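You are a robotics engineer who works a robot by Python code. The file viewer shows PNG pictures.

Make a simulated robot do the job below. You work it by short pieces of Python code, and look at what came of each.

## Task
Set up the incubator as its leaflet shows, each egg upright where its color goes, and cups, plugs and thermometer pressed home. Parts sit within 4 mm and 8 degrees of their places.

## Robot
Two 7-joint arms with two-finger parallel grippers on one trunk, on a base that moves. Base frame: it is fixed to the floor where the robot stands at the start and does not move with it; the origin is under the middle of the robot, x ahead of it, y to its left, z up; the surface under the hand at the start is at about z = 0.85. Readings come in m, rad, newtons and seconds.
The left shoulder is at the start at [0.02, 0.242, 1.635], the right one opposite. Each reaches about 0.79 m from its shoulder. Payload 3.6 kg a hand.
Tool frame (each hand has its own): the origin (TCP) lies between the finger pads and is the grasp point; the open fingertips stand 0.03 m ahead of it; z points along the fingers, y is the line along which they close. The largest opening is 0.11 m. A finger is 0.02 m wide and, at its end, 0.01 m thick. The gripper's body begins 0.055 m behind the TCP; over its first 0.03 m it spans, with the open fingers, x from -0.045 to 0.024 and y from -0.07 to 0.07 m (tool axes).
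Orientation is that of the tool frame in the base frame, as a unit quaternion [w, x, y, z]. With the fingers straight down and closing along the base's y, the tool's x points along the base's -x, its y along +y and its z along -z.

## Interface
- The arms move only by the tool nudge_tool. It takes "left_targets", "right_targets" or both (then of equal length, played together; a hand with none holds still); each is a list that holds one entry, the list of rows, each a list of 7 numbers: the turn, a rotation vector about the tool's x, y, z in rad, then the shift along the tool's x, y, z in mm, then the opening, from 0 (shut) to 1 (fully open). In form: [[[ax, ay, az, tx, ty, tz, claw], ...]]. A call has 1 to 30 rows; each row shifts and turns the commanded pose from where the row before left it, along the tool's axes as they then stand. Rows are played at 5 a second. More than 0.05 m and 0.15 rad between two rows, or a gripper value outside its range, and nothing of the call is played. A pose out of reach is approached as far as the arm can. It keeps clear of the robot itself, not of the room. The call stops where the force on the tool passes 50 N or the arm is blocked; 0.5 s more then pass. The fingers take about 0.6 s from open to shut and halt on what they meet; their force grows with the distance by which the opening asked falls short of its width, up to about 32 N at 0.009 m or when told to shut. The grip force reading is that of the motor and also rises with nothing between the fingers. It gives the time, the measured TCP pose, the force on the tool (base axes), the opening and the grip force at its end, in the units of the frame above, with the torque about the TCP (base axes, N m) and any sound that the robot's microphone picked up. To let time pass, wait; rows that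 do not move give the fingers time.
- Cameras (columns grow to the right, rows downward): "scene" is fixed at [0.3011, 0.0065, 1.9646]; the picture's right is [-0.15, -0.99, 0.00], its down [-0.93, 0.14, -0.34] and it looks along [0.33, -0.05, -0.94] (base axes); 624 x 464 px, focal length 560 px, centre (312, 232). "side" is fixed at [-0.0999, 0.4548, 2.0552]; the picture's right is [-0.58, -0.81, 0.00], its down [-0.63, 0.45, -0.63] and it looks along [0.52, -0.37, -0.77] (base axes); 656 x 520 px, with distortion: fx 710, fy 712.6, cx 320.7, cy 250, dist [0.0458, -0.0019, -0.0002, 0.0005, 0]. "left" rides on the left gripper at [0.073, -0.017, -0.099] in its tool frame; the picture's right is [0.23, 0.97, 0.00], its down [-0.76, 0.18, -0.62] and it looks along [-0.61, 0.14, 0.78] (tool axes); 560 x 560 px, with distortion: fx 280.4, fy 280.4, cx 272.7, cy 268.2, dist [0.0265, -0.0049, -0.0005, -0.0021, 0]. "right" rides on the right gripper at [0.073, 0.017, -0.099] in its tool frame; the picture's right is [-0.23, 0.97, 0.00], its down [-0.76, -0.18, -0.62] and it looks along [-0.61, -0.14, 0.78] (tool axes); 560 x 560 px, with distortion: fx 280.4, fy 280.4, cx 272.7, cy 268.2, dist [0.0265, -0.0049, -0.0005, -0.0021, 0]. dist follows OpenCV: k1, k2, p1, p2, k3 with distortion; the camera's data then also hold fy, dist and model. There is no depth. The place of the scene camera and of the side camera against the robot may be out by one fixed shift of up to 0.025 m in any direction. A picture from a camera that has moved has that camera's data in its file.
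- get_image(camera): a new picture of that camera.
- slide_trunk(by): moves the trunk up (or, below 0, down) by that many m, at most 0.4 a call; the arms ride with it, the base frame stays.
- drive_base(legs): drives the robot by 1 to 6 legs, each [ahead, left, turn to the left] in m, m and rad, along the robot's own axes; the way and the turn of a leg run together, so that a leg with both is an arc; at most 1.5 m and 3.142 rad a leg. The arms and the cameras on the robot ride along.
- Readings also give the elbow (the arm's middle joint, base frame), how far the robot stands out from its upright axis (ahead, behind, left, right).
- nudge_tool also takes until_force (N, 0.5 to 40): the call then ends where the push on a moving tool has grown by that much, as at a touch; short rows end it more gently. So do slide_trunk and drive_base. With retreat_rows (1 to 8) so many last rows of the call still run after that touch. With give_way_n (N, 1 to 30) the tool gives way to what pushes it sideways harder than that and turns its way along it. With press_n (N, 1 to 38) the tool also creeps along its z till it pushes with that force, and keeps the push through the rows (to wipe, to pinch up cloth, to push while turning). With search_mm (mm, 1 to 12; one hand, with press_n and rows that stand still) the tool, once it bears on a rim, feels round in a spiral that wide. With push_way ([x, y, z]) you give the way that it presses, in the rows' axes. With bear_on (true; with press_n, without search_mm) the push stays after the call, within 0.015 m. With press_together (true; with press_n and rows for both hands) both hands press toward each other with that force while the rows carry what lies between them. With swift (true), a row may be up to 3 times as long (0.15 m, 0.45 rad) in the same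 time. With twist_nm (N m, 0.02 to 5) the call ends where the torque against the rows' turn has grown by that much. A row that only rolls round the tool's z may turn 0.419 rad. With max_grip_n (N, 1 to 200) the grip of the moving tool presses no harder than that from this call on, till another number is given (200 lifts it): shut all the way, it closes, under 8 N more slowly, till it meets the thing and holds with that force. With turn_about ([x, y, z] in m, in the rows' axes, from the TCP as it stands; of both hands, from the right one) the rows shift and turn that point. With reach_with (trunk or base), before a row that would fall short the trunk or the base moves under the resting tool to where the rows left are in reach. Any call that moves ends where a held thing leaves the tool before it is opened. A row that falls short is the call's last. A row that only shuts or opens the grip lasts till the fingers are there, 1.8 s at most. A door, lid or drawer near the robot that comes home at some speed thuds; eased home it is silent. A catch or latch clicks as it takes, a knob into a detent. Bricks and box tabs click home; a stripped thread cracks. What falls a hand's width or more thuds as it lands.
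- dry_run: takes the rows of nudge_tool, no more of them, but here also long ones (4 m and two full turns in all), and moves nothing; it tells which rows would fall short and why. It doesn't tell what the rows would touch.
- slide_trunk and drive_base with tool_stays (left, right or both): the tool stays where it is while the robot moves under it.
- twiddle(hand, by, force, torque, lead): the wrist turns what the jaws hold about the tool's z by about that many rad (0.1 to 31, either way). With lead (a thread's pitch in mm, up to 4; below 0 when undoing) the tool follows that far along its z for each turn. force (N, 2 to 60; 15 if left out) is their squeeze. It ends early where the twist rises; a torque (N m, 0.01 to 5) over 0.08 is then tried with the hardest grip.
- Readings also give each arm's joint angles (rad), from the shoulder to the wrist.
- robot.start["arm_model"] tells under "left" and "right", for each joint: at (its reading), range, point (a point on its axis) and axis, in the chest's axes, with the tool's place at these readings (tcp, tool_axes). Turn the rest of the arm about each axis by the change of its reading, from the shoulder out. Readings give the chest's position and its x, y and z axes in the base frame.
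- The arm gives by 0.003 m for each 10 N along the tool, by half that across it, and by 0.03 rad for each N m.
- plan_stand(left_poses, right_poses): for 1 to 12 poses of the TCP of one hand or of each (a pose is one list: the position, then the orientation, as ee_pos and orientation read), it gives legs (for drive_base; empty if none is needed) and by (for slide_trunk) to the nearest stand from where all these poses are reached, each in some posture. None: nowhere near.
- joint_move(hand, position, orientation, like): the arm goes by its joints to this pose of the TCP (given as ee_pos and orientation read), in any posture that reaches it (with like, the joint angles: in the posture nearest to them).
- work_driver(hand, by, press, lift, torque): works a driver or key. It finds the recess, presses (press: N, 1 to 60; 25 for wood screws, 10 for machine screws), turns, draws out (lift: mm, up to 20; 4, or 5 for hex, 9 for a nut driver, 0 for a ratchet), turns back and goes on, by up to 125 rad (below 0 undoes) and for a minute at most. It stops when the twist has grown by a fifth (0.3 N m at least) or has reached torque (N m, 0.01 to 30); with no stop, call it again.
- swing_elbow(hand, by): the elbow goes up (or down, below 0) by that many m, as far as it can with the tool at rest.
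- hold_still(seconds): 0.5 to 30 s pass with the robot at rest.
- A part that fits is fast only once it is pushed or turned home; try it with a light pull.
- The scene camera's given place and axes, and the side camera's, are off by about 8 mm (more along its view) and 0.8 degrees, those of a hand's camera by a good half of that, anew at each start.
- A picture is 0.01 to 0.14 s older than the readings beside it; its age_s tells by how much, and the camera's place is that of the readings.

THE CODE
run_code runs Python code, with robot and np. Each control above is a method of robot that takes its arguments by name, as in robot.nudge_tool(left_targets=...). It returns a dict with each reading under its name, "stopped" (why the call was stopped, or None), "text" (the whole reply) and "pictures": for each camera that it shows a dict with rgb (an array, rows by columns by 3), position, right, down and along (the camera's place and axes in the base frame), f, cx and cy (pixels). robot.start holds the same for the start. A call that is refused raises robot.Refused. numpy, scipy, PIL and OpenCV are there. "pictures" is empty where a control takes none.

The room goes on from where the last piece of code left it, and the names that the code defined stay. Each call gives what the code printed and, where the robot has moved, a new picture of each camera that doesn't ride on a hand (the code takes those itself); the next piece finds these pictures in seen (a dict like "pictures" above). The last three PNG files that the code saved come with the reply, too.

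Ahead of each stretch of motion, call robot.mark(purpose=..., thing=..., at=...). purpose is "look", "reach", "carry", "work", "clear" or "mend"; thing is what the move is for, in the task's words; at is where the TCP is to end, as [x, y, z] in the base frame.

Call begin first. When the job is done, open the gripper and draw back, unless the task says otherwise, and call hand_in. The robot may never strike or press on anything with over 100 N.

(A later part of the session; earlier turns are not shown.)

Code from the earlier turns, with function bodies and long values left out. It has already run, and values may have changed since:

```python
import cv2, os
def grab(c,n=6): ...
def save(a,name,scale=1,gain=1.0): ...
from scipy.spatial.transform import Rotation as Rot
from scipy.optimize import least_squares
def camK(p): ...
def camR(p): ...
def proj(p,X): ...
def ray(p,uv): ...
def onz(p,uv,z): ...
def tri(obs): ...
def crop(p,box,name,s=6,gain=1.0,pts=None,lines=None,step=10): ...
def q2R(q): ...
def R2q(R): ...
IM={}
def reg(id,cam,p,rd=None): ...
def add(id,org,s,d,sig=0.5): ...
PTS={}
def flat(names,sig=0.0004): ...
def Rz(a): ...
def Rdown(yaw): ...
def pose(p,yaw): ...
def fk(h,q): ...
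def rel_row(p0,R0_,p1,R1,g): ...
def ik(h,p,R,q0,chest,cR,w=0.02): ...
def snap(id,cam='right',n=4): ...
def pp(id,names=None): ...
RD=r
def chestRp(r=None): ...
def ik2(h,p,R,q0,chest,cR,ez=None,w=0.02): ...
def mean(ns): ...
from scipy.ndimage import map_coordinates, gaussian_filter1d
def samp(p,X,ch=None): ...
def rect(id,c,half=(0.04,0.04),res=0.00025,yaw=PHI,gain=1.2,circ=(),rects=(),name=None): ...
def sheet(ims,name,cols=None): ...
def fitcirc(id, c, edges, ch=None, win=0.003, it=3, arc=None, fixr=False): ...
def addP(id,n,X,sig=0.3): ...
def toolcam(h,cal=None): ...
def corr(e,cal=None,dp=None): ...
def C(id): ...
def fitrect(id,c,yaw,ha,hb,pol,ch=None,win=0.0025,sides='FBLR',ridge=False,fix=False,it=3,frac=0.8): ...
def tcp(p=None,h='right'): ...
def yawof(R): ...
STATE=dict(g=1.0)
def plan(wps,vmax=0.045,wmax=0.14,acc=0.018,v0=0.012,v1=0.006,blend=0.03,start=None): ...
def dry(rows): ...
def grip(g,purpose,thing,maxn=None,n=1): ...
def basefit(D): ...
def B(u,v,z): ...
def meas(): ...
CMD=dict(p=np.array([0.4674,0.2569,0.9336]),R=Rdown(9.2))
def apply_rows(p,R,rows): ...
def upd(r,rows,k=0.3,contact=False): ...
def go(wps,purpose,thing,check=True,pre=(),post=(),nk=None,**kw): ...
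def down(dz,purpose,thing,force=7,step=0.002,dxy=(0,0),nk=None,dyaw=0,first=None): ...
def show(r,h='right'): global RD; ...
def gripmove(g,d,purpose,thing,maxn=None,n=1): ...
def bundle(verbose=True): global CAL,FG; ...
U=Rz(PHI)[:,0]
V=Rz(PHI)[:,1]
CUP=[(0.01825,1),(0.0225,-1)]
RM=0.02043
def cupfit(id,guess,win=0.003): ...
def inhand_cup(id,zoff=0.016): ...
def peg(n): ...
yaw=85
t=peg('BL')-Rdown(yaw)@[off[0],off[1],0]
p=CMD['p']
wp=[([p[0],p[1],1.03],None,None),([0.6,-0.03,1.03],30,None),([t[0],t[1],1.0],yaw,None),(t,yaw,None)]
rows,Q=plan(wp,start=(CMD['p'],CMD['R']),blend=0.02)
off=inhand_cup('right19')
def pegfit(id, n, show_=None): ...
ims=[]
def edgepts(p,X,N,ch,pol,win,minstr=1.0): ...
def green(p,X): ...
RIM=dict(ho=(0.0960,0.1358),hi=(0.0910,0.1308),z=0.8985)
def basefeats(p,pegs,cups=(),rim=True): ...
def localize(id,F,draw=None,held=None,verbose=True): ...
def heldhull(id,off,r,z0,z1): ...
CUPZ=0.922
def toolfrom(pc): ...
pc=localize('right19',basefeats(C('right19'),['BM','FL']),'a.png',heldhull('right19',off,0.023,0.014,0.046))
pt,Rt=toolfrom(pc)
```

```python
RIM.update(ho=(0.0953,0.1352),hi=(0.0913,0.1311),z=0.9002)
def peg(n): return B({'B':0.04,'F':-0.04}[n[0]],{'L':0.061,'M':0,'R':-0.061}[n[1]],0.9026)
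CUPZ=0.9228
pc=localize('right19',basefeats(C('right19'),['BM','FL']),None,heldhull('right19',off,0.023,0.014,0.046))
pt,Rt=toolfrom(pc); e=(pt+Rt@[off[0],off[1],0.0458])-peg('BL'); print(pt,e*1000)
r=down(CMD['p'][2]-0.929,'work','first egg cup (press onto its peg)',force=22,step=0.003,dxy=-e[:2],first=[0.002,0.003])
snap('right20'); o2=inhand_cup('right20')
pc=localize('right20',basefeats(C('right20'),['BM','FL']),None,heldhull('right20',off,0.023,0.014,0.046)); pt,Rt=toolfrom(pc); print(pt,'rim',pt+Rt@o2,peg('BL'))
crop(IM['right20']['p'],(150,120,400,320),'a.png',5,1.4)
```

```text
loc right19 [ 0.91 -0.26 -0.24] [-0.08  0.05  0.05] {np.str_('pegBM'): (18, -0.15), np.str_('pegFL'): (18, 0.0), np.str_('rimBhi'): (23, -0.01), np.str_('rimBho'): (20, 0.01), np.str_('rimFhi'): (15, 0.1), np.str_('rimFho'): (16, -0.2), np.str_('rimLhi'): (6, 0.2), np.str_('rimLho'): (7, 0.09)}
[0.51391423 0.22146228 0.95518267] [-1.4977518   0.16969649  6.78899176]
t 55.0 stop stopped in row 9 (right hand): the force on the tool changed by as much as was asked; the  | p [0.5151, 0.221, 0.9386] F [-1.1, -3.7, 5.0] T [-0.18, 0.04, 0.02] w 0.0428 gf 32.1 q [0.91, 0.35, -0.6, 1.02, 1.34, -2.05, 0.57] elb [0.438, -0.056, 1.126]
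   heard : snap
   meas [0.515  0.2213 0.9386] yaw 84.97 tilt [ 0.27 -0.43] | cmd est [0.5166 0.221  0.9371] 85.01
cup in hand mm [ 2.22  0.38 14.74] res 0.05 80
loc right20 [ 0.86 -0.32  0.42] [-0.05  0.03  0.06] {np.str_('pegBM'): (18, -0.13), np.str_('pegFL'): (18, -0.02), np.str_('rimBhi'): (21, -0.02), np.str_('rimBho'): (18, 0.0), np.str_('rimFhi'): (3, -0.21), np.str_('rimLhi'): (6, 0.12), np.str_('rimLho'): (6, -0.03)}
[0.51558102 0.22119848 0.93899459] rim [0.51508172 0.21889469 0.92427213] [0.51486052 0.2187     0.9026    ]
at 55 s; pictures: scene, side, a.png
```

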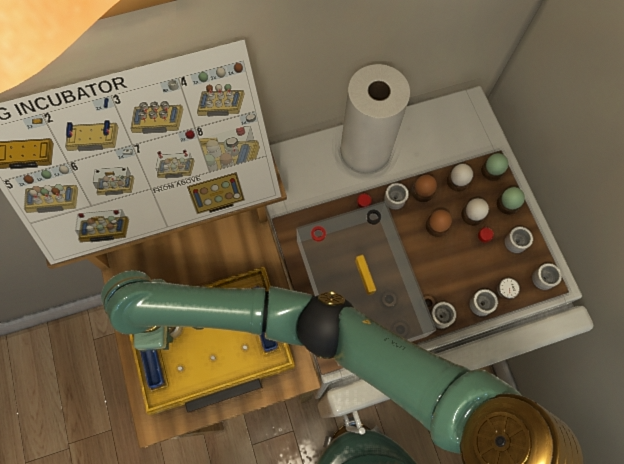

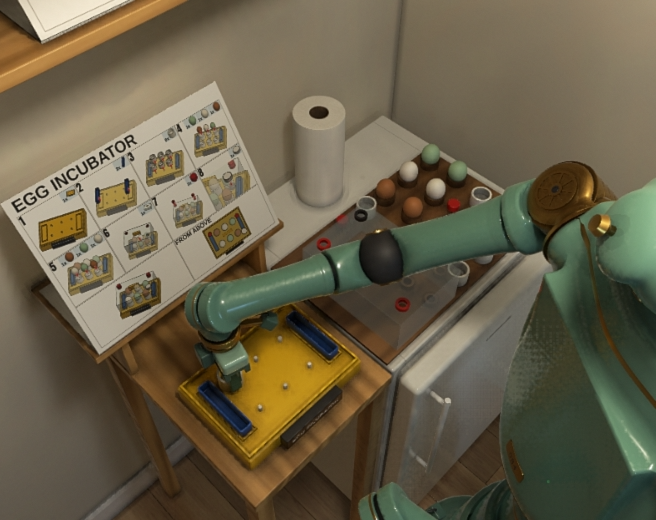

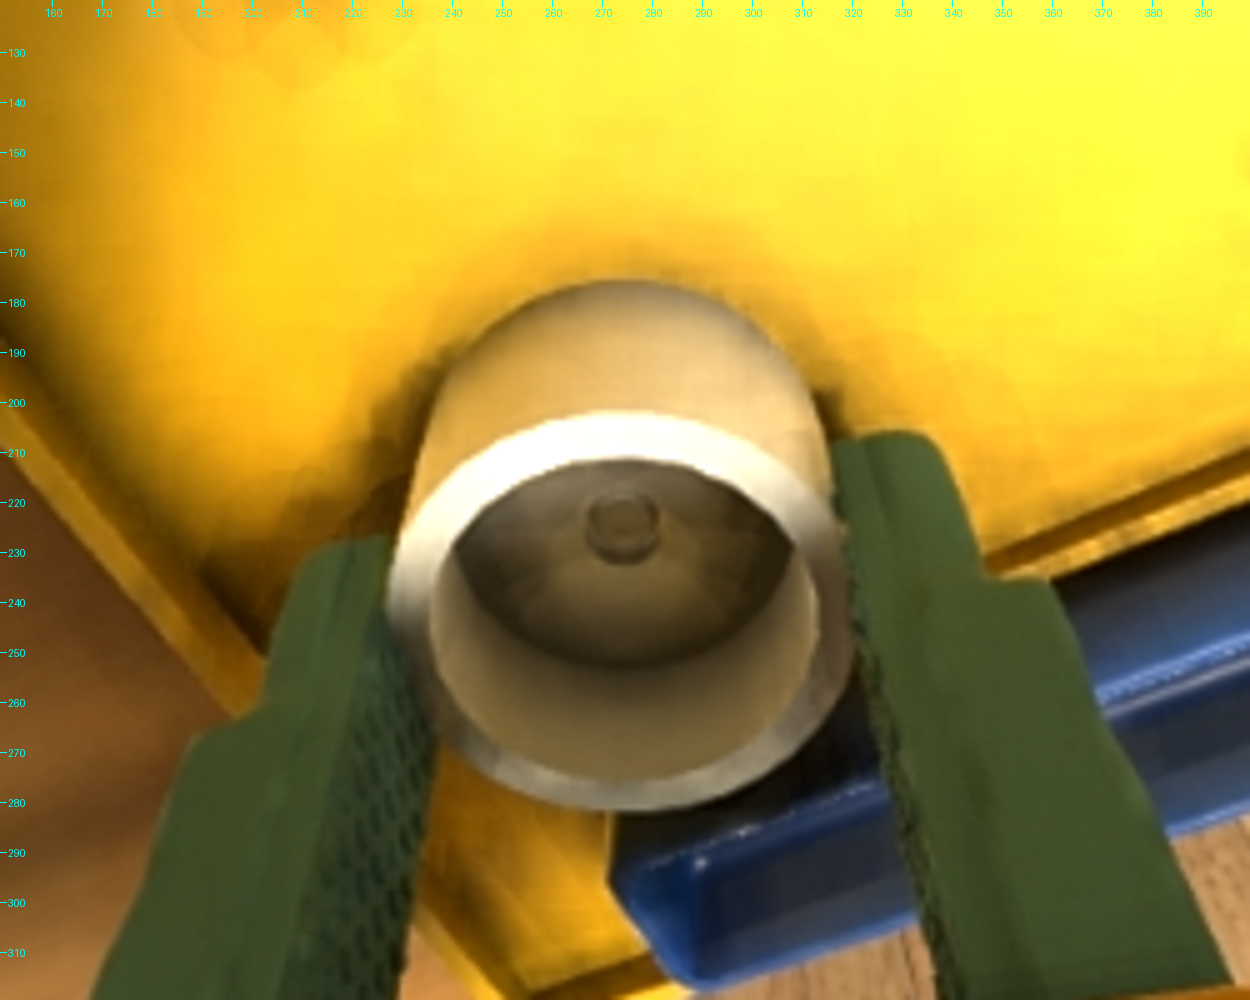

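```python
def pull(thing,n=4.0):
    F=RD['right_contact_force'][2]; dz=(max(F,0)+n)*0.3
    rows=[[0.,0.,0.,0.,0.,-float(dz),STATE['g']],[0.]*6+[STATE['g']],[0.]*6+[STATE['g']]]
    robot.mark(purpose='work',thing=thing+' (light pull to check)',at=[float(x) for x in CMD['p']+[0,0,dz/1000]])
    r=robot.nudge_tool(right_targets=[rows]); show(r); upd(r,rows,contact=True); return r
r=pull('first egg cup')
```

```text
t 55.7 stop None | p [0.5152, 0.221, 0.9386] F [-2.3, -4.0, -2.1] T [-0.15, -0.04, -0.04] w 0.0428 gf 31.9 q [0.9, 0.35, -0.6, 1.02, 1.34, -2.05, 0.58] elb [0.44, -0.058, 1.124]
   right_mean force : [-1.71, -2.81, -2.18]
   meas [0.5151 0.2212 0.9386] yaw 84.98 tilt [ 0.26 -0.43] | cmd est [0.5166 0.221  0.9386] 85.01
at 56 s; pictures: scene, side
```

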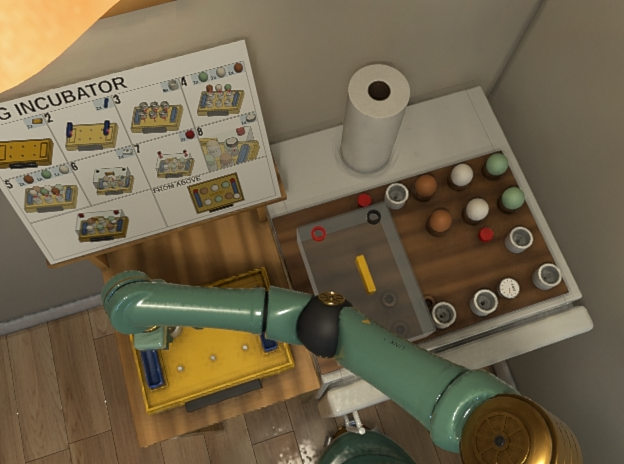

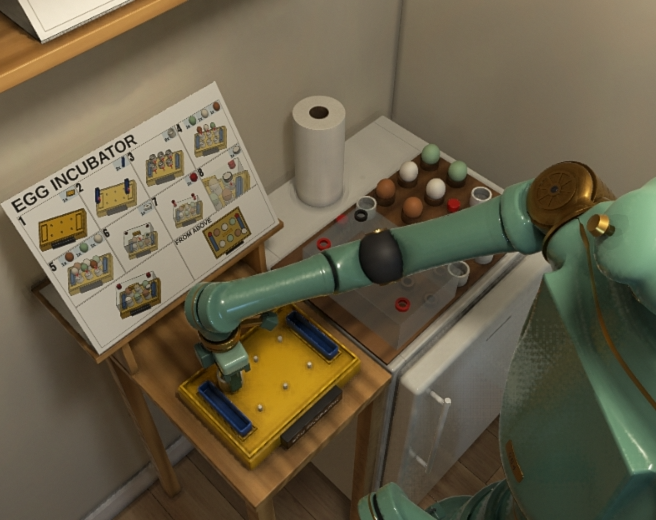

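```python
def release(w,thing):
    r=grip(w,'clear',thing); pm,Rm=meas(); CMD['p'][2]=pm[2]; return r
r=release(0.056,'first egg cup')
c5=PTS['c5']; p=CMD['p']
wp=[([p[0],p[1],1.0],None,None),([0.58,-0.06,1.03],115,None),([0.65,-0.23,1.025],150,0.054),([c5[0],c5[1],1.01],150,0.054),([c5[0],c5[1],0.97],150,0.054)]
r=go(wp,'reach','second egg cup')
snap('right21'); p,R=tcp(IM['right21']['p'])
c,rs,e,m=fitcirc('right21',c5,CUP); print(c,rs,e,m,(c-p)*1000)
crop(IM['right21']['p'],(0,0,560,400),'a.png',2,1.2,pts=pp('right21'),step=20)
```

```text
t 56.7 stop None | p [0.5156, 0.2214, 0.9381] F [0.0, 0.0, 0.5] T [-0.01, 0.01, 0.0] w 0.0566 gf 0.1 q [0.91, 0.35, -0.6, 1.02, 1.34, -2.05, 0.57] elb [0.441, -0.058, 1.126]
   right_mean force : [-0.32, -0.99, 0.49]
t 60.5 stop None | p [0.7176, -0.2577, 0.9709] F [0.0, 0.6, 0.9] T [0.01, 0.01, -0.03] w 0.0539 gf 0.0 q [-0.21, 0.86, 0.77, 1.42, 1.62, -2.25, -1.34] elb [0.453, -0.367, 1.12]
   meas [ 0.7176 -0.2574  0.9712] yaw 149.96 tilt [-0.04  0.27] | cmd est [ 0.7181 -0.2564  0.9704] 149.99
[ 0.71883812 -0.25597745  0.89116764] [0.01834664 0.02260279] 0.0580774594766062 144 [  1.3187216    1.09410486 -80.41141046]
at 61 s; pictures: scene, side, a.png
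```

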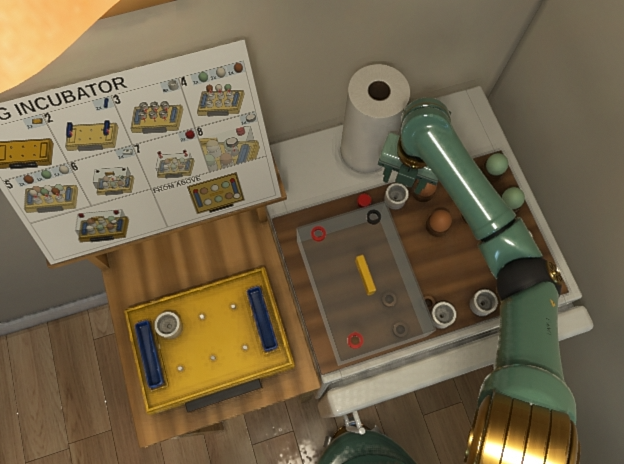

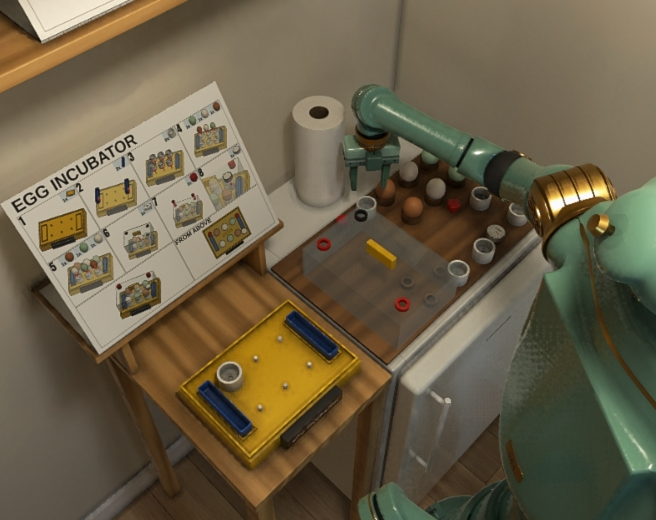

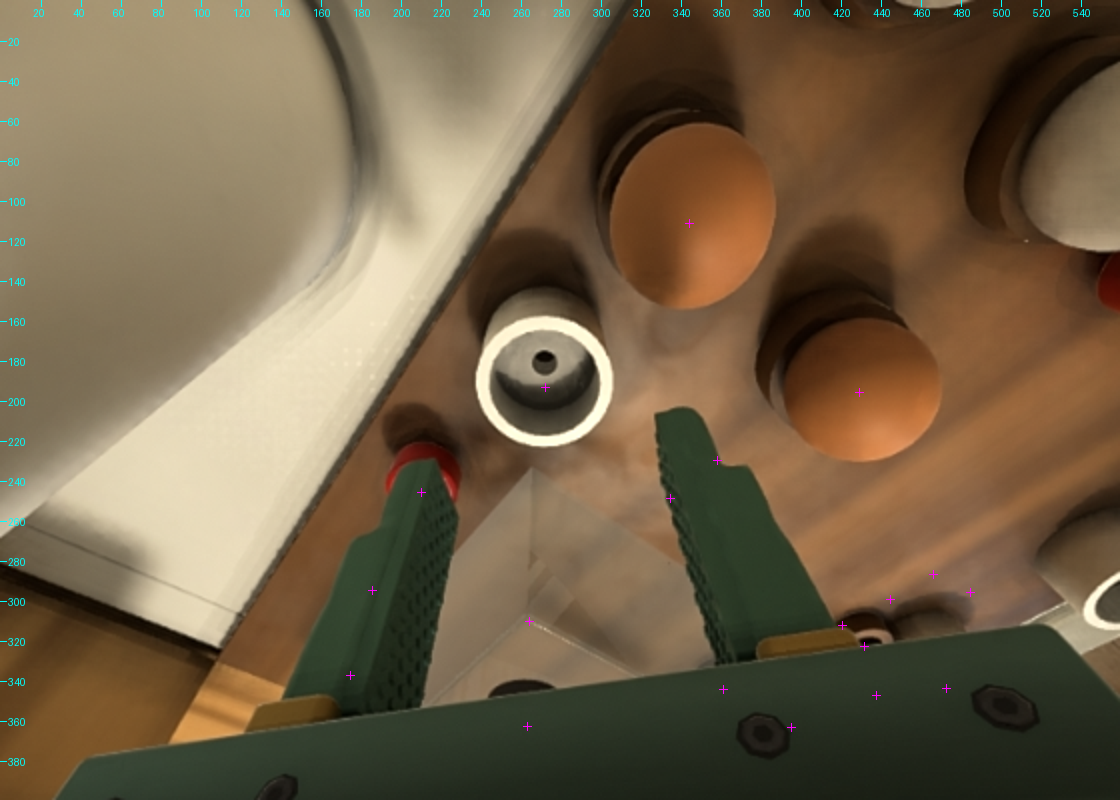

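```python
K=[21]
def shot(n=3):
    K[0]+=1; id='right%d'%K[0]; snap(id,'right',n); return id
def pick_cup(thing,hover_id,guess,z):
    p,R=tcp(IM[hover_id]['p']); c,rs,e,m=fitcirc(hover_id,guess,CUP)
    print('cup seen',c.round(4),rs.round(4),round(e,2),m)
    assert e<0.2 and m>50 and abs(rs.mean()-RM)<0.0006
    t=CMD['p'].copy(); t[:2]+=0.8*(c-p)[:2]; t[2]=z
    go([(t,None,None)],'reach',thing,v0=0.01,v1=0.005,acc=0.008)
    id=shot(); p,R=tcp(IM[id]['p']); c,e,m=cupfit(id,[p[0],p[1],0.8915]); o=R.T@(c-p); print('before closing',(o*1000).round(1),round(e,2),m)
    if not(e<0.2 and m>50 and np.abs(o[:2]).max()<0.004):
        crop(IM[id]['p'],(100,100,460,400),'a.png',3,1.4,step=20); raise RuntimeError('cup not between the fingers')
    gripmove(0,None,'reach',thing,200)
    id=shot(); return inhand_cup(id,o[2])
def hover_peg(n,off,yaw): 
    t=peg(n)-Rdown(yaw)@[off[0],off[1],0]; t[2]=0.9026+off[2]+0.031+0.007; return t
def peg_error(n,off,pegs,cups,draw=None):
    id=shot(); o=inhand_cup(id,off[2])
    if np.linalg.norm(o-off)<0.0015: o=(o+off)/2
    else: print('in-hand changed!')
    pc=localize(id,basefeats(C(id),pegs,cups),draw,heldhull(id,o,0.023,o[2],o[2]+0.031))
    pt,Rt=toolfrom(pc); e=(pt+Rt@[o[0],o[1],o[2]+0.031])-peg(n); print('hole - peg mm',(e*1000).round(2)); return e,o
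off=pick_cup('second egg cup','right21',c5,0.907)
yaw=105; t=hover_peg('FL',off,yaw); p=CMD['p']
wp=[([p[0],p[1],1.02],None,None),([0.65,-0.23,1.035],150,None),([0.57,-0.06,1.04],125,None),([t[0],t[1],1.0],yaw,None),(t,yaw,None)]
r=go(wp,'carry','second egg cup',blend=0.025)
e,off=peg_error('FL',off,['FM','BM'],['BL'],'a.png')
```

```text
cup seen [ 0.7188 -0.256   0.8912] [0.0183 0.0226] 0.06 144
t 62.0 stop None | p [0.7179, -0.2547, 0.9083] F [0.8, 1.2, 0.4] T [0.0, -0.03, -0.01] w 0.0539 gf 0.1 q [-0.14, 0.78, 0.69, 1.3, 1.4, -2.03, -1.53] elb [0.443, -0.354, 1.096]
   meas [ 0.717  -0.2544  0.9087] yaw 149.87 tilt [ 0.17 -0.37] | cmd est [ 0.7185 -0.2552  0.9075] 149.95
before closing [ 1.9 -0.3 17.2] 0.04 110
t 63.0 stop None | p [0.718, -0.2566, 0.9081] F [0.1, -0.3, 0.4] T [0.0, 0.0, -0.02] w 0.0427 gf 31.7 q [-0.14, 0.78, 0.69, 1.29, 1.4, -2.02, -1.53] elb [0.443, -0.354, 1.096]
   right_mean force : [0.04, -0.12, 0.0]
   meas [ 0.7174 -0.2562  0.9086] yaw 149.88 tilt [ 0.2  -0.06] | cmd est [ 0.7182 -0.2555  0.9079] 149.93
cup in hand mm [ 1.99  0.38 16.72] res 0.06 106
t 67.5 stop None | p [0.4366, 0.2069, 0.9592] F [-0.4, -0.1, -0.1] T [-0.02, -0.05, 0.0] w 0.0427 gf 32.1 q [0.85, 0.42, -0.76, 1.4, 1.57, -2.21, 0.63] elb [0.446, -0.082, 1.115]
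   meas [0.436  0.2068 0.96  ] yaw 104.96 tilt [ 0.21 -0.05] | cmd est [0.4358 0.2076 0.9581] 104.99
cup in hand mm [ 2.02  0.44 16.37] res 0.06 76
loc right24 [-3.83  2.9  -2.41] [-0.84 -1.06 -0.5 ] {np.str_('cupBL'): (70, 0.13), np.str_('pegBM'): (18, -0.28), np.str_('pegFM'): (18, -0.61), np.str_('rimBhi'): (19, -0.16), np.str_('rimBho'): (5, -0.16), np.str_('rimFhi'): (18, -0.47), np.str_('rimFho'): (18, -0.04)}
hole - peg mm [-0.64 -0.43  7.18]
at 67 s; pictures: scene, side, a.png
```

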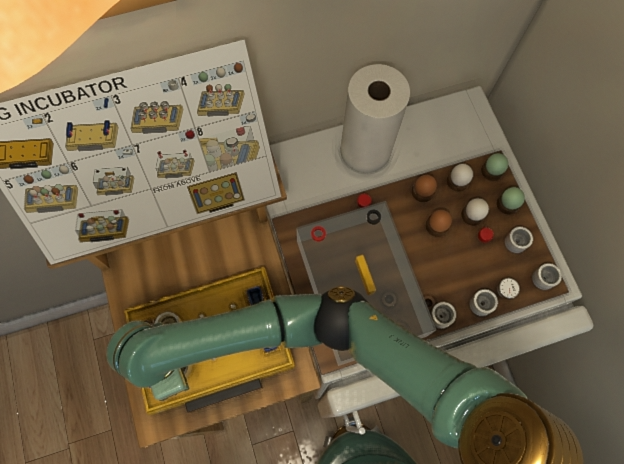

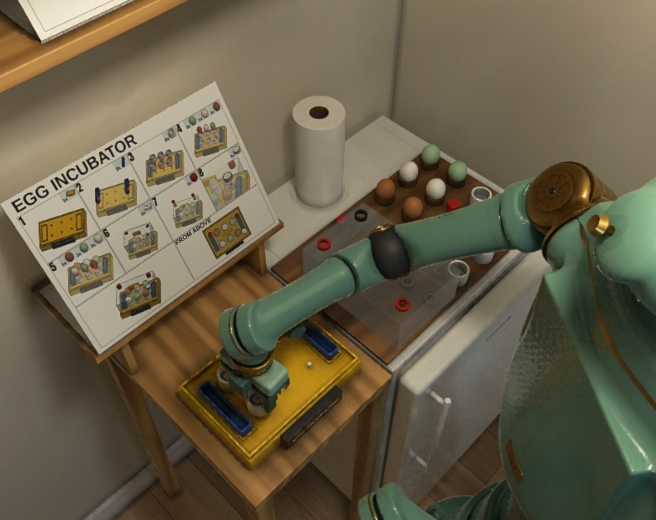

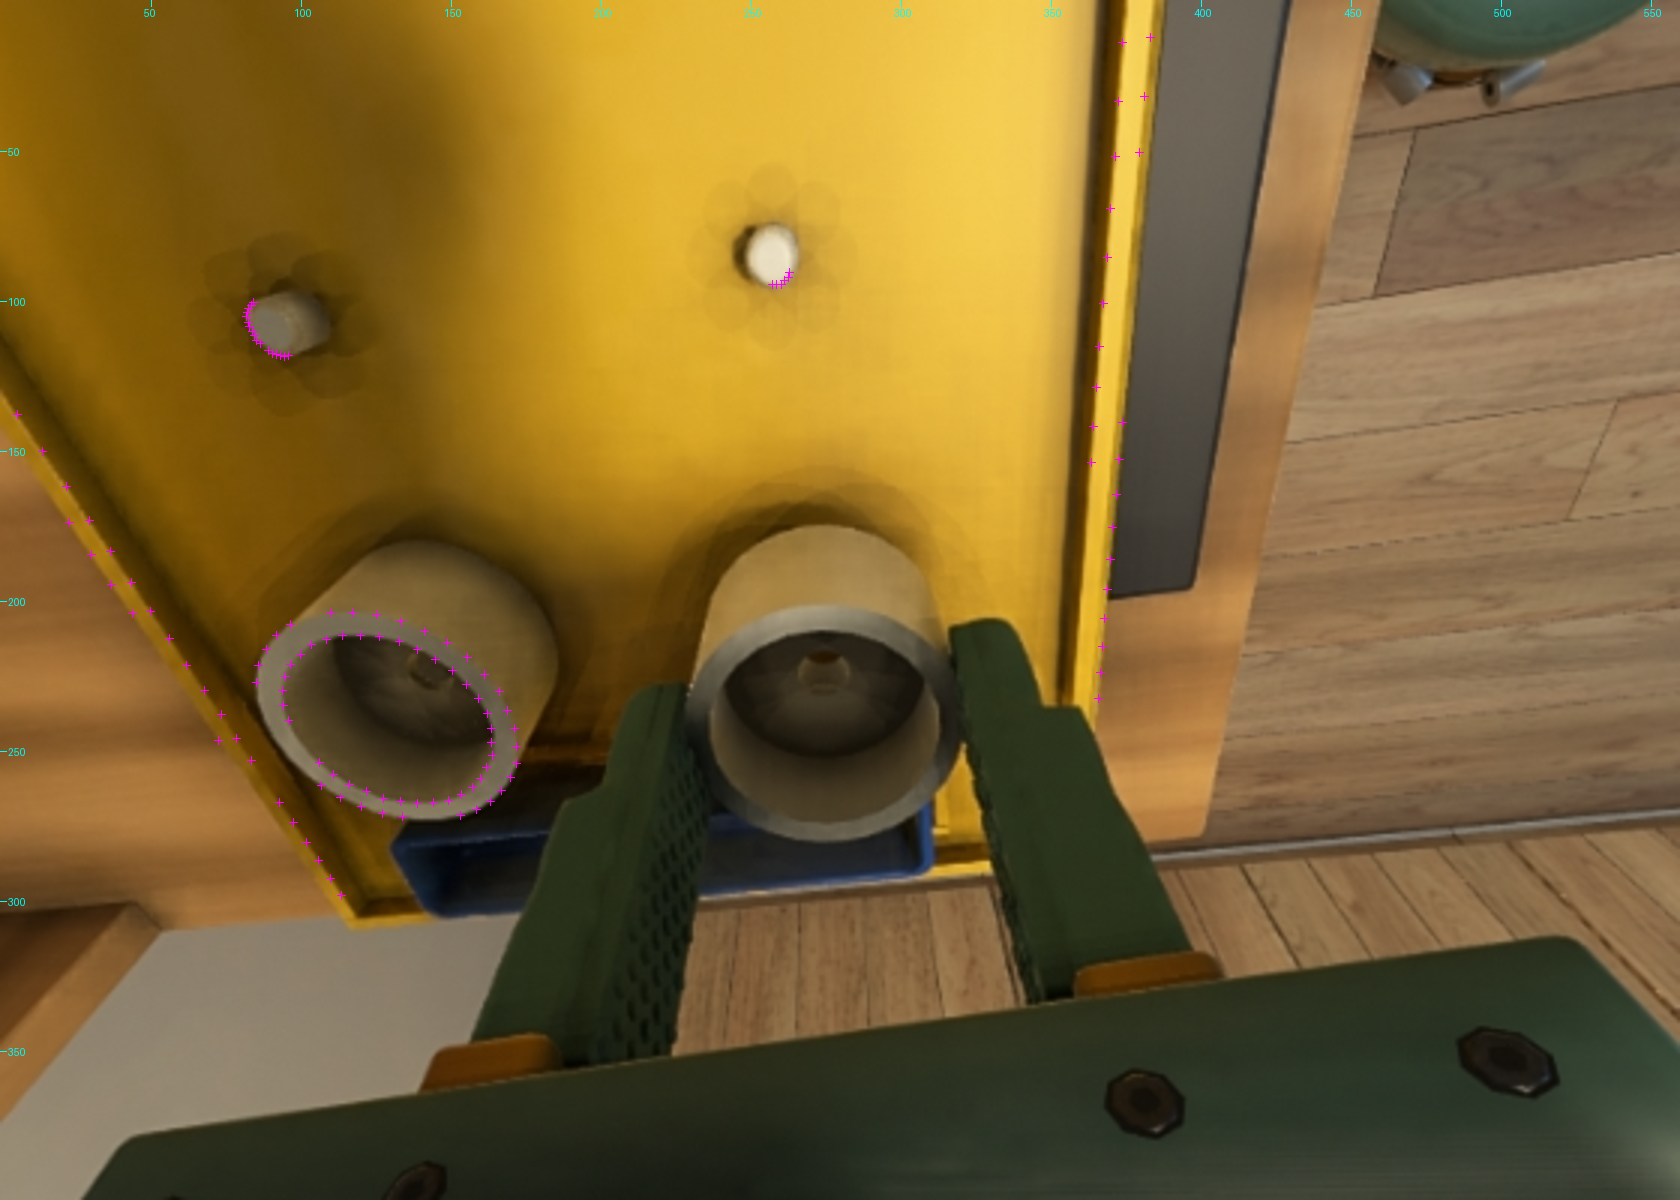

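```python
id='right24'
pc=localize(id,basefeats(C(id),['FM','BM']),None,heldhull(id,off,0.023,off[2],off[2]+0.031))
pt,Rt=toolfrom(pc); e=(pt+Rt@[off[0],off[1],off[2]+0.031])-peg('FL'); print('hole - peg mm',(e*1000).round(2))
for z in [0.923,0.924,0.925]:
    c,rs,ee,m=fitcirc(pc,[*peg('BL')[:2],z],CUP); print(z,((c-peg('BL'))*1000).round(2),rs,ee,m)
```

```text
loc right24 [-0.5   1.69 -0.95] [-0.32 -0.01 -0.2 ] {np.str_('pegBM'): (18, 0.2), np.str_('pegFM'): (18, -0.21), np.str_('rimBhi'): (20, 0.01), np.str_('rimBho'): (4, -0.2), np.str_('rimFhi'): (18, -0.05), np.str_('rimFho'): (18, 0.65), np.str_('rimLhi'): (3, 0.16)}
hole - peg mm [-0.34 -0.34  9.32]
0.923 [ 0.88  1.01 20.4 ] [0.01844702 0.02276369] 0.07328307898572112 123
0.924 [ 0.3   0.35 21.4 ] [0.01830832 0.02259336] 0.07324820446020716 123
0.925 [-0.28 -0.31 22.4 ] [0.01816961 0.02242301] 0.07273283005501327 123
at 67 s; pictures: none, as the robot has not moved
```

```python
CUPZ=0.9243
def press_cup(thing,e,off):
    zseat=0.9238+off[2]
    r=down(CMD['p'][2]-(zseat-0.009),'work',thing+' (press onto its peg)',force=22,step=0.003,dxy=-e[:2],first=[0.002,0.003])
    pm,_=meas(); print('rim height',round(pm[2]-off[2],4))
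    ok='snap' in str(r.get('heard','')) and pm[2]-off[2]<0.926
    if not ok: raise RuntimeError('not home')
    r=pull(thing,5)
    assert r['right_mean force'][2]<-1.2
e,off=peg_error('FL',off,['FM','BM'],['BL'])
press_cup('second egg cup',e,off)
```

```text
cup in hand mm [ 2.03  0.44 16.36] res 0.06 76
loc right25 [-0.64  1.42 -1.22] [-0.25 -0.06 -0.18] {np.str_('cupBL'): (69, 0.01), np.str_('pegBM'): (18, 0.15), np.str_('pegFM'): (18, -0.31), np.str_('rimBhi'): (19, -0.02), np.str_('rimBho'): (4, -0.29), np.str_('rimFhi'): (18, -0.12), np.str_('rimFho'): (18, 0.63), np.str_('rimLhi'): (3, 0.06)}
hole - peg mm [-0.39 -0.44  9.24]
t 69.7 stop None | p [0.4369, 0.2081, 0.9398] F [1.5, -8.0, 19.7] T [-0.25, 0.08, 0.1] w 0.0427 gf 32.1 q [0.83, 0.4, -0.76, 1.34, 1.5, -2.13, 0.56] elb [0.443, -0.079, 1.112]
   heard : snap
   meas [0.4361 0.2078 0.9403] yaw 105.16 tilt [ 0.08 -0.13] | cmd est [0.4362 0.208  0.9344] 104.99
rim height 0.9239
t 70.4 stop None | p [0.4368, 0.2082, 0.9397] F [1.4, -6.0, 4.4] T [-0.12, 0.01, 0.02] w 0.043 gf 31.8 q [0.83, 0.4, -0.77, 1.34, 1.5, -2.14, 0.56] elb [0.442, -0.084, 1.106]
   right_mean force : [0.98, -5.62, 4.07]
   meas [0.4359 0.2082 0.9407] yaw 105.08 tilt [ 0.13 -0.24] | cmd est [0.4362 0.208  0.9394] 104.99
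Traceback (most recent call last):
  File "code55", line 12, in <module>
    press_cup('second egg cup',e,off)
    ~~~~~~~~~^^^^^^^^^^^^^^^^^^^^^^^^
  File "code55", line 10, in press_cup
    assert r['right_mean force'][2]<-1.2
           ^^^^^^^^^^^^^^^^^^^^^^^^^^^^^
AssertionError
at 70 s; pictures: scene, side
```

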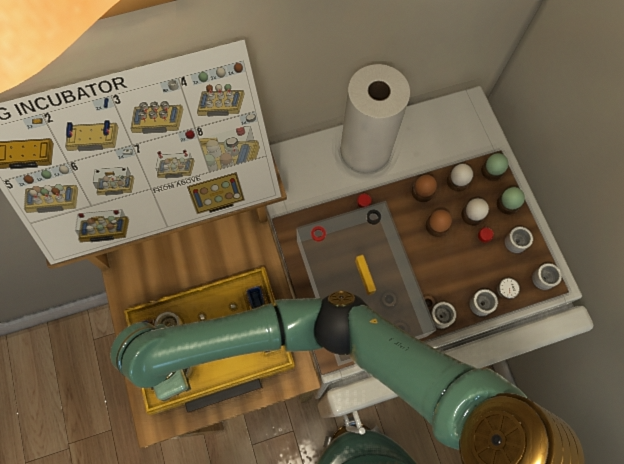

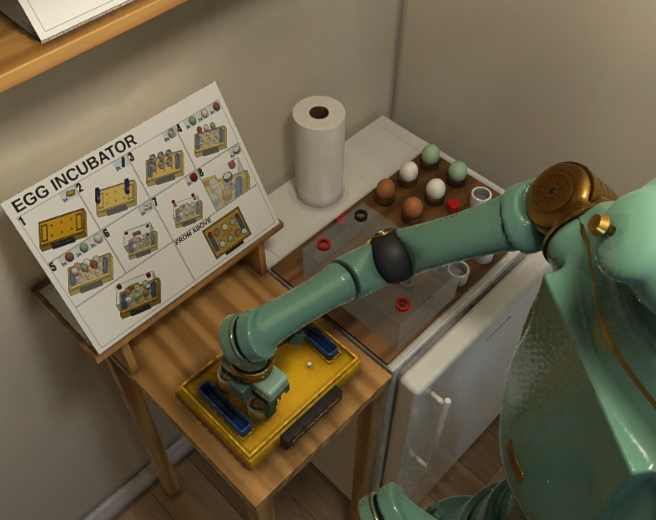

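```python
def pull(thing,n=3.5):
    F=RD.get('right_mean force',RD['right_contact_force'])[2]; dz=(max(F,0)+n)*0.45
    rows=[[0.,0.,0.,0.,0.,-float(dz),STATE['g']],[0.]*6+[STATE['g']],[0.]*6+[STATE['g']]]
    robot.mark(purpose='work',thing=thing+' (light pull to check)',at=[float(x) for x in CMD['p']+[0,0,dz/1000]])
    r=robot.nudge_tool(right_targets=[rows]); show(r); upd(r,rows,contact=True); return r
r=pull('second egg cup')
if r['right_mean force'][2]<-1.2:
    release(0.056,'second egg cup')
    c4=PTS['c4']; p=CMD['p']
    wp=[([p[0],p[1],1.0],None,None),([0.55,-0.04,1.03],90,None),([0.58,-0.26,1.03],60,0.06),([c4[0],c4[1],0.99],30,0.06),([c4[0],c4[1],0.955],30,0.06)]
    r=go(wp,'reach','third egg cup')
    hid=shot(); crop(IM[hid]['p'],(0,0,560,400),'a.png',2,1.2,pts=pp(hid),step=20)
```

```text
t 71.1 stop None | p [0.4368, 0.2082, 0.9397] F [0.2, -3.3, -2.8] T [-0.02, 0.04, 0.02] w 0.043 gf 31.2 q [0.83, 0.4, -0.77, 1.35, 1.51, -2.14, 0.57] elb [0.441, -0.079, 1.11]
   right_mean force : [0.23, -3.71, -2.57]
   meas [0.4359 0.2082 0.9407] yaw 104.98 tilt [ 0.18 -0.29] | cmd est [0.4362 0.208  0.9415] 104.99
t 72.1 stop None | p [0.4373, 0.2086, 0.9394] F [0.7, 0.1, -0.9] T [0.01, 0.02, -0.01] w 0.056 gf 0.1 q [0.83, 0.4, -0.77, 1.35, 1.5, -2.14, 0.56] elb [0.443, -0.082, 1.107]
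   right_mean force : [-0.62, -0.59, -0.5]
t 76.8 stop None | p [0.587, -0.4828, 0.9573] F [-0.3, -1.0, 1.0] T [0.02, 0.0, 0.01] w 0.0603 gf 0.1 q [0.92, 2.15, -2.12, 1.64, 2.42, -0.56, -0.37] elb [0.435, -0.462, 1.393]
   meas [ 0.5866 -0.4829  0.9572] yaw 30.01 tilt [-0.05  0.09] | cmd est [ 0.588  -0.4825  0.9556] 30.00
at 77 s; pictures: scene, side, a.png
```

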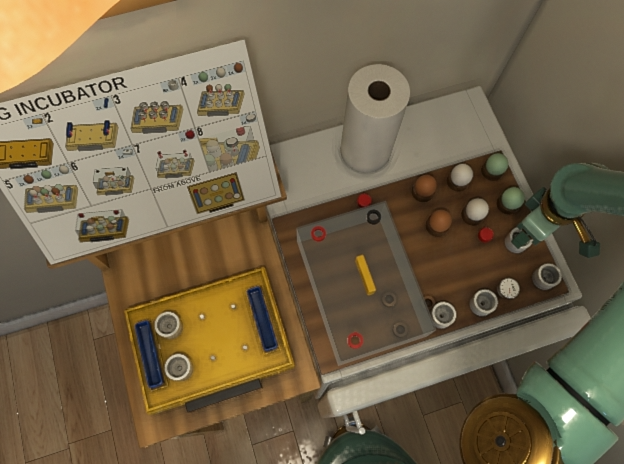

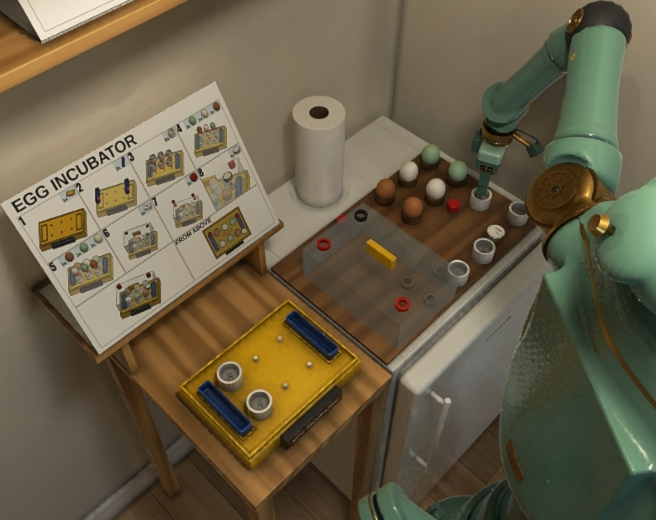

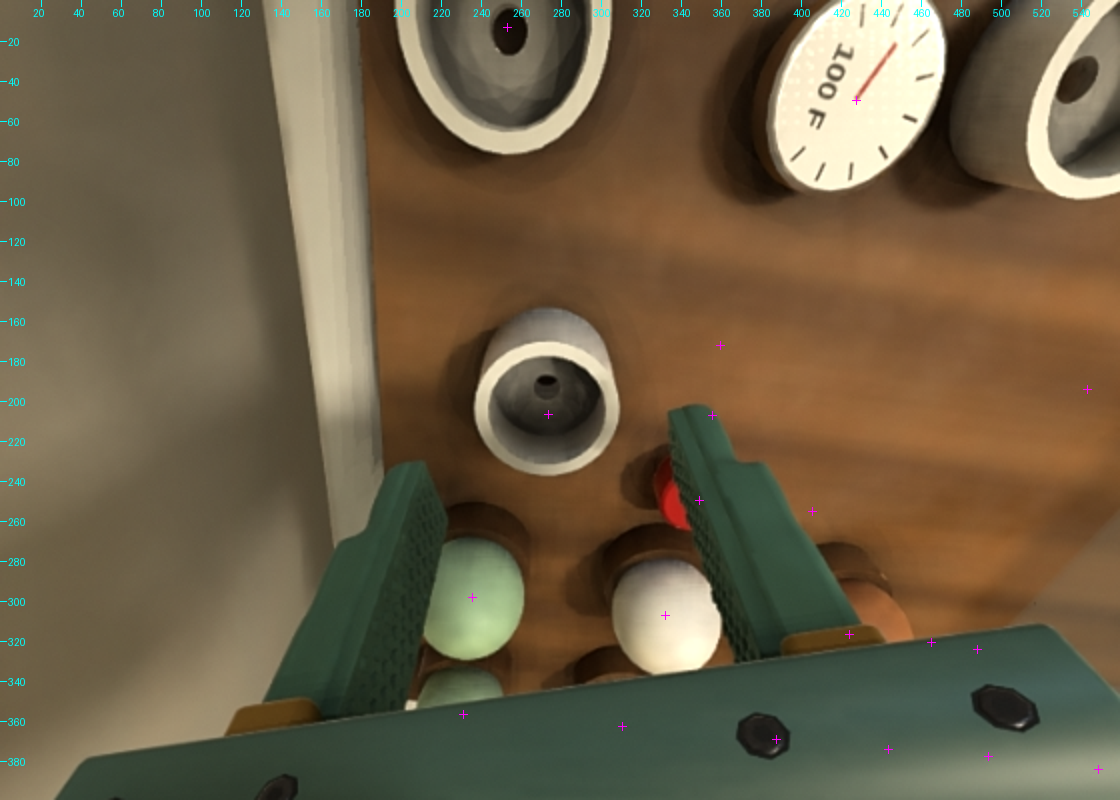

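```python
def hover_peg(n,off,yaw): 
    t=peg(n)-Rdown(yaw)@[off[0],off[1],0]; t[2]=0.9026+off[2]+0.032+0.006; return t
off=pick_cup('third egg cup',hid,c4,0.905)
yaw=95; t=hover_peg('BM',off,yaw); p=CMD['p']
wp=[([p[0],p[1],0.99],None,None),([0.6,-0.27,1.04],55,None),([0.57,-0.06,1.04],80,None),([t[0],t[1],1.005],yaw,None),(t,yaw,None)]
r=go(wp,'carry','third egg cup')
e,off=peg_error('BM',off,['FM','BR','FR'],['FL'],'a.png')
```

```text
cup seen [ 0.5885 -0.4829  0.8911] [0.0184 0.0227] 0.06 132
t 78.3 stop None | p [0.5911, -0.4825, 0.9056] F [0.7, 0.5, 0.1] T [0.01, -0.02, 0.0] w 0.0603 gf 0.0 q [1.09, 2.02, -2.32, 1.51, 2.45, -0.49, -0.43] elb [0.455, -0.459, 1.354]
   meas [ 0.5908 -0.483   0.9057] yaw 30.08 tilt [-0.06  0.1 ] | cmd est [ 0.5901 -0.4826  0.9052] 30.03
before closing [ 1.3  2.1 13.9] 0.05 98
t 79.3 stop None | p [0.5913, -0.4825, 0.9055] F [-0.2, -0.8, 0.9] T [0.03, 0.04, 0.02] w 0.0436 gf 32.3 q [1.09, 2.02, -2.33, 1.51, 2.45, -0.5, -0.43] elb [0.454, -0.46, 1.35]
   right_mean force : [-0.27, -0.08, 0.67]
   meas [ 0.5912 -0.4828  0.9057] yaw 30.13 tilt [-0.16  0.16] | cmd est [ 0.5904 -0.4826  0.9053] 30.06
cup in hand mm [ 1.21  0.43 13.5 ] res 0.05 90
t 84.0 stop None | p [0.5273, 0.1609, 0.9529] F [0.4, 0.0, -0.1] T [0.01, 0.0, -0.02] w 0.0436 gf 32.1 q [0.78, 0.57, -0.62, 1.35, 1.55, -2.15, 0.55] elb [0.475, -0.124, 1.117]
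   meas [0.5265 0.1614 0.9533] yaw 95.13 tilt [ 0.06 -0.12] | cmd est [0.5254 0.1602 0.9539] 95.04
cup in hand mm [ 1.1   0.31 13.67] res 0.09 84
loc right29 [ 0.59 -0.36  0.59] [-0.09  0.06 -0.03] {np.str_('cupFL'): (60, 0.0), np.str_('pegBR'): (18, -0.26), np.str_('pegFM'): (18, 0.01), np.str_('pegFR'): (15, -0.29), np.str_('rimBhi'): (24, -0.0), np.str_('rimBho'): (27, -0.0), np.str_('rimFhi'): (27, 0.1), np.str_('rimFho'): (25, -0.19)}
hole - peg mm [1.29 1.55 6.97]
at 84 s; pictures: scene, side, a.png
```

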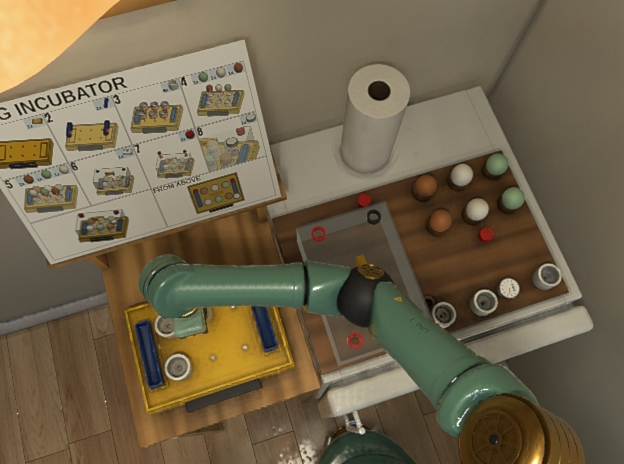

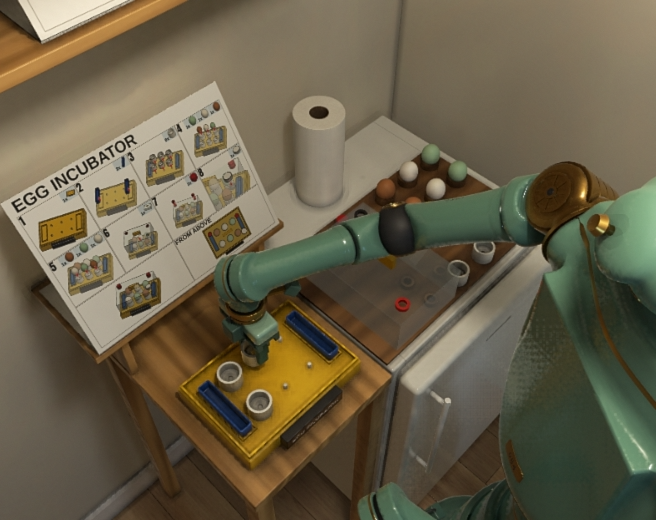

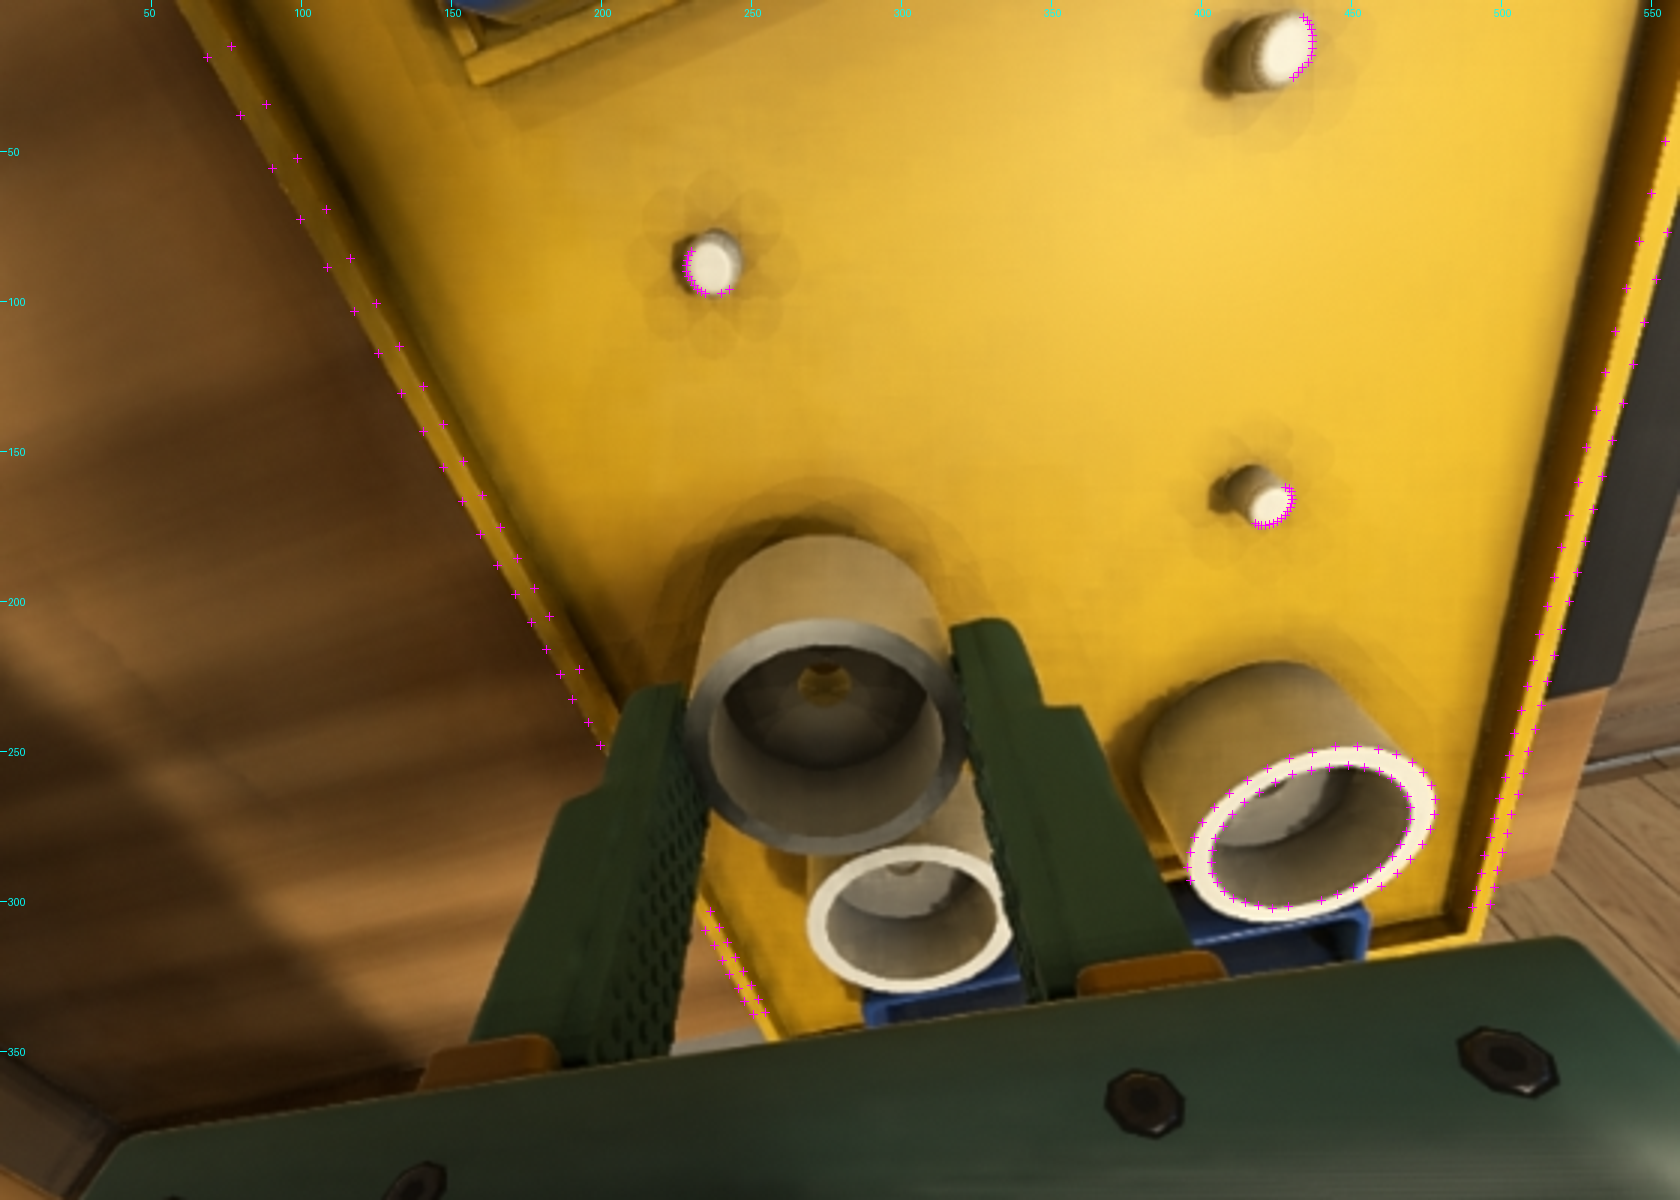

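```python
def press_cup(thing,e,off):
    zseat=0.9240+off[2]
    r=down(CMD['p'][2]-(zseat-0.008),'work',thing+' (press onto its peg)',force=22,step=0.003,dxy=-e[:2],first=[0.002,0.003])
    pm,_=meas(); print('rim height',round(pm[2]-off[2],4))
    if not('snap' in str(r.get('heard','')) and pm[2]-off[2]<0.9262): raise RuntimeError('not home')
    r=pull(thing)
    if r['right_mean force'][2]>-1.2 and meas()[0][2]-pm[2]<0.0012: r=pull(thing,3)
    assert r['right_mean force'][2]<-1.2
press_cup('third egg cup',e,off)
release(0.056,'third egg cup')
c3=PTS['c3']; p=CMD['p']
wp=[([p[0],p[1],1.005],None,None),([0.57,-0.06,1.03],80,None),([0.59,-0.27,1.03],50,0.06),([c3[0]+0.01,c3[1]+0.01,0.985],20,0.06),([c3[0],c3[1],0.955],20,0.06)]
r=go(wp,'reach','fourth egg cup')
hid=shot(); crop(IM[hid]['p'],(0,0,560,400),'a.png',2,1.2,pts=pp(hid),step=20)
```

```text
t 86.1 stop None | p [0.5257, 0.1579, 0.9368] F [1.8, -1.1, 17.0] T [-0.12, 0.09, 0.03] w 0.0436 gf 31.9 q [0.75, 0.55, -0.6, 1.32, 1.49, -2.11, 0.5] elb [0.472, -0.126, 1.11]
   heard : snap
   meas [0.5258 0.159  0.9368] yaw 95.02 tilt [-0.    0.13] | cmd est [0.5241 0.1587 0.9317] 95.04
rim height 0.9232
t 86.8 stop None | p [0.5257, 0.1579, 0.9368] F [2.7, 2.3, -2.9] T [0.12, 0.01, -0.02] w 0.0436 gf 32.5 q [0.75, 0.55, -0.6, 1.34, 1.5, -2.11, 0.51] elb [0.468, -0.127, 1.11]
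   right_mean force : [1.8, 2.22, -1.98]
   meas [0.5259 0.159  0.9368] yaw 95.02 tilt [-0.    0.12] | cmd est [0.5241 0.1587 0.9377] 95.04
t 87.9 stop None | p [0.5241, 0.1594, 0.9373] F [0.2, -1.1, -0.6] T [0.01, -0.02, -0.01] w 0.0568 gf 0.1 q [0.75, 0.55, -0.6, 1.34, 1.5, -2.11, 0.52] elb [0.47, -0.126, 1.109]
   right_mean force : [1.19, 1.22, -0.57]
t 92.6 stop None | p [0.5031, -0.5158, 0.9575] F [0.0, -0.6, 0.2] T [0.01, 0.01, -0.02] w 0.0596 gf 0.0 q [0.98, 2.32, -2.3, 1.81, 2.26, -0.42, -0.26] elb [0.384, -0.49, 1.412]
   meas [ 0.5038 -0.5165  0.9576] yaw 19.70 tilt [ 0.13 -0.15] | cmd est [ 0.5055 -0.5169  0.9558] 19.91
at 93 s; pictures: scene, side, a.png
```

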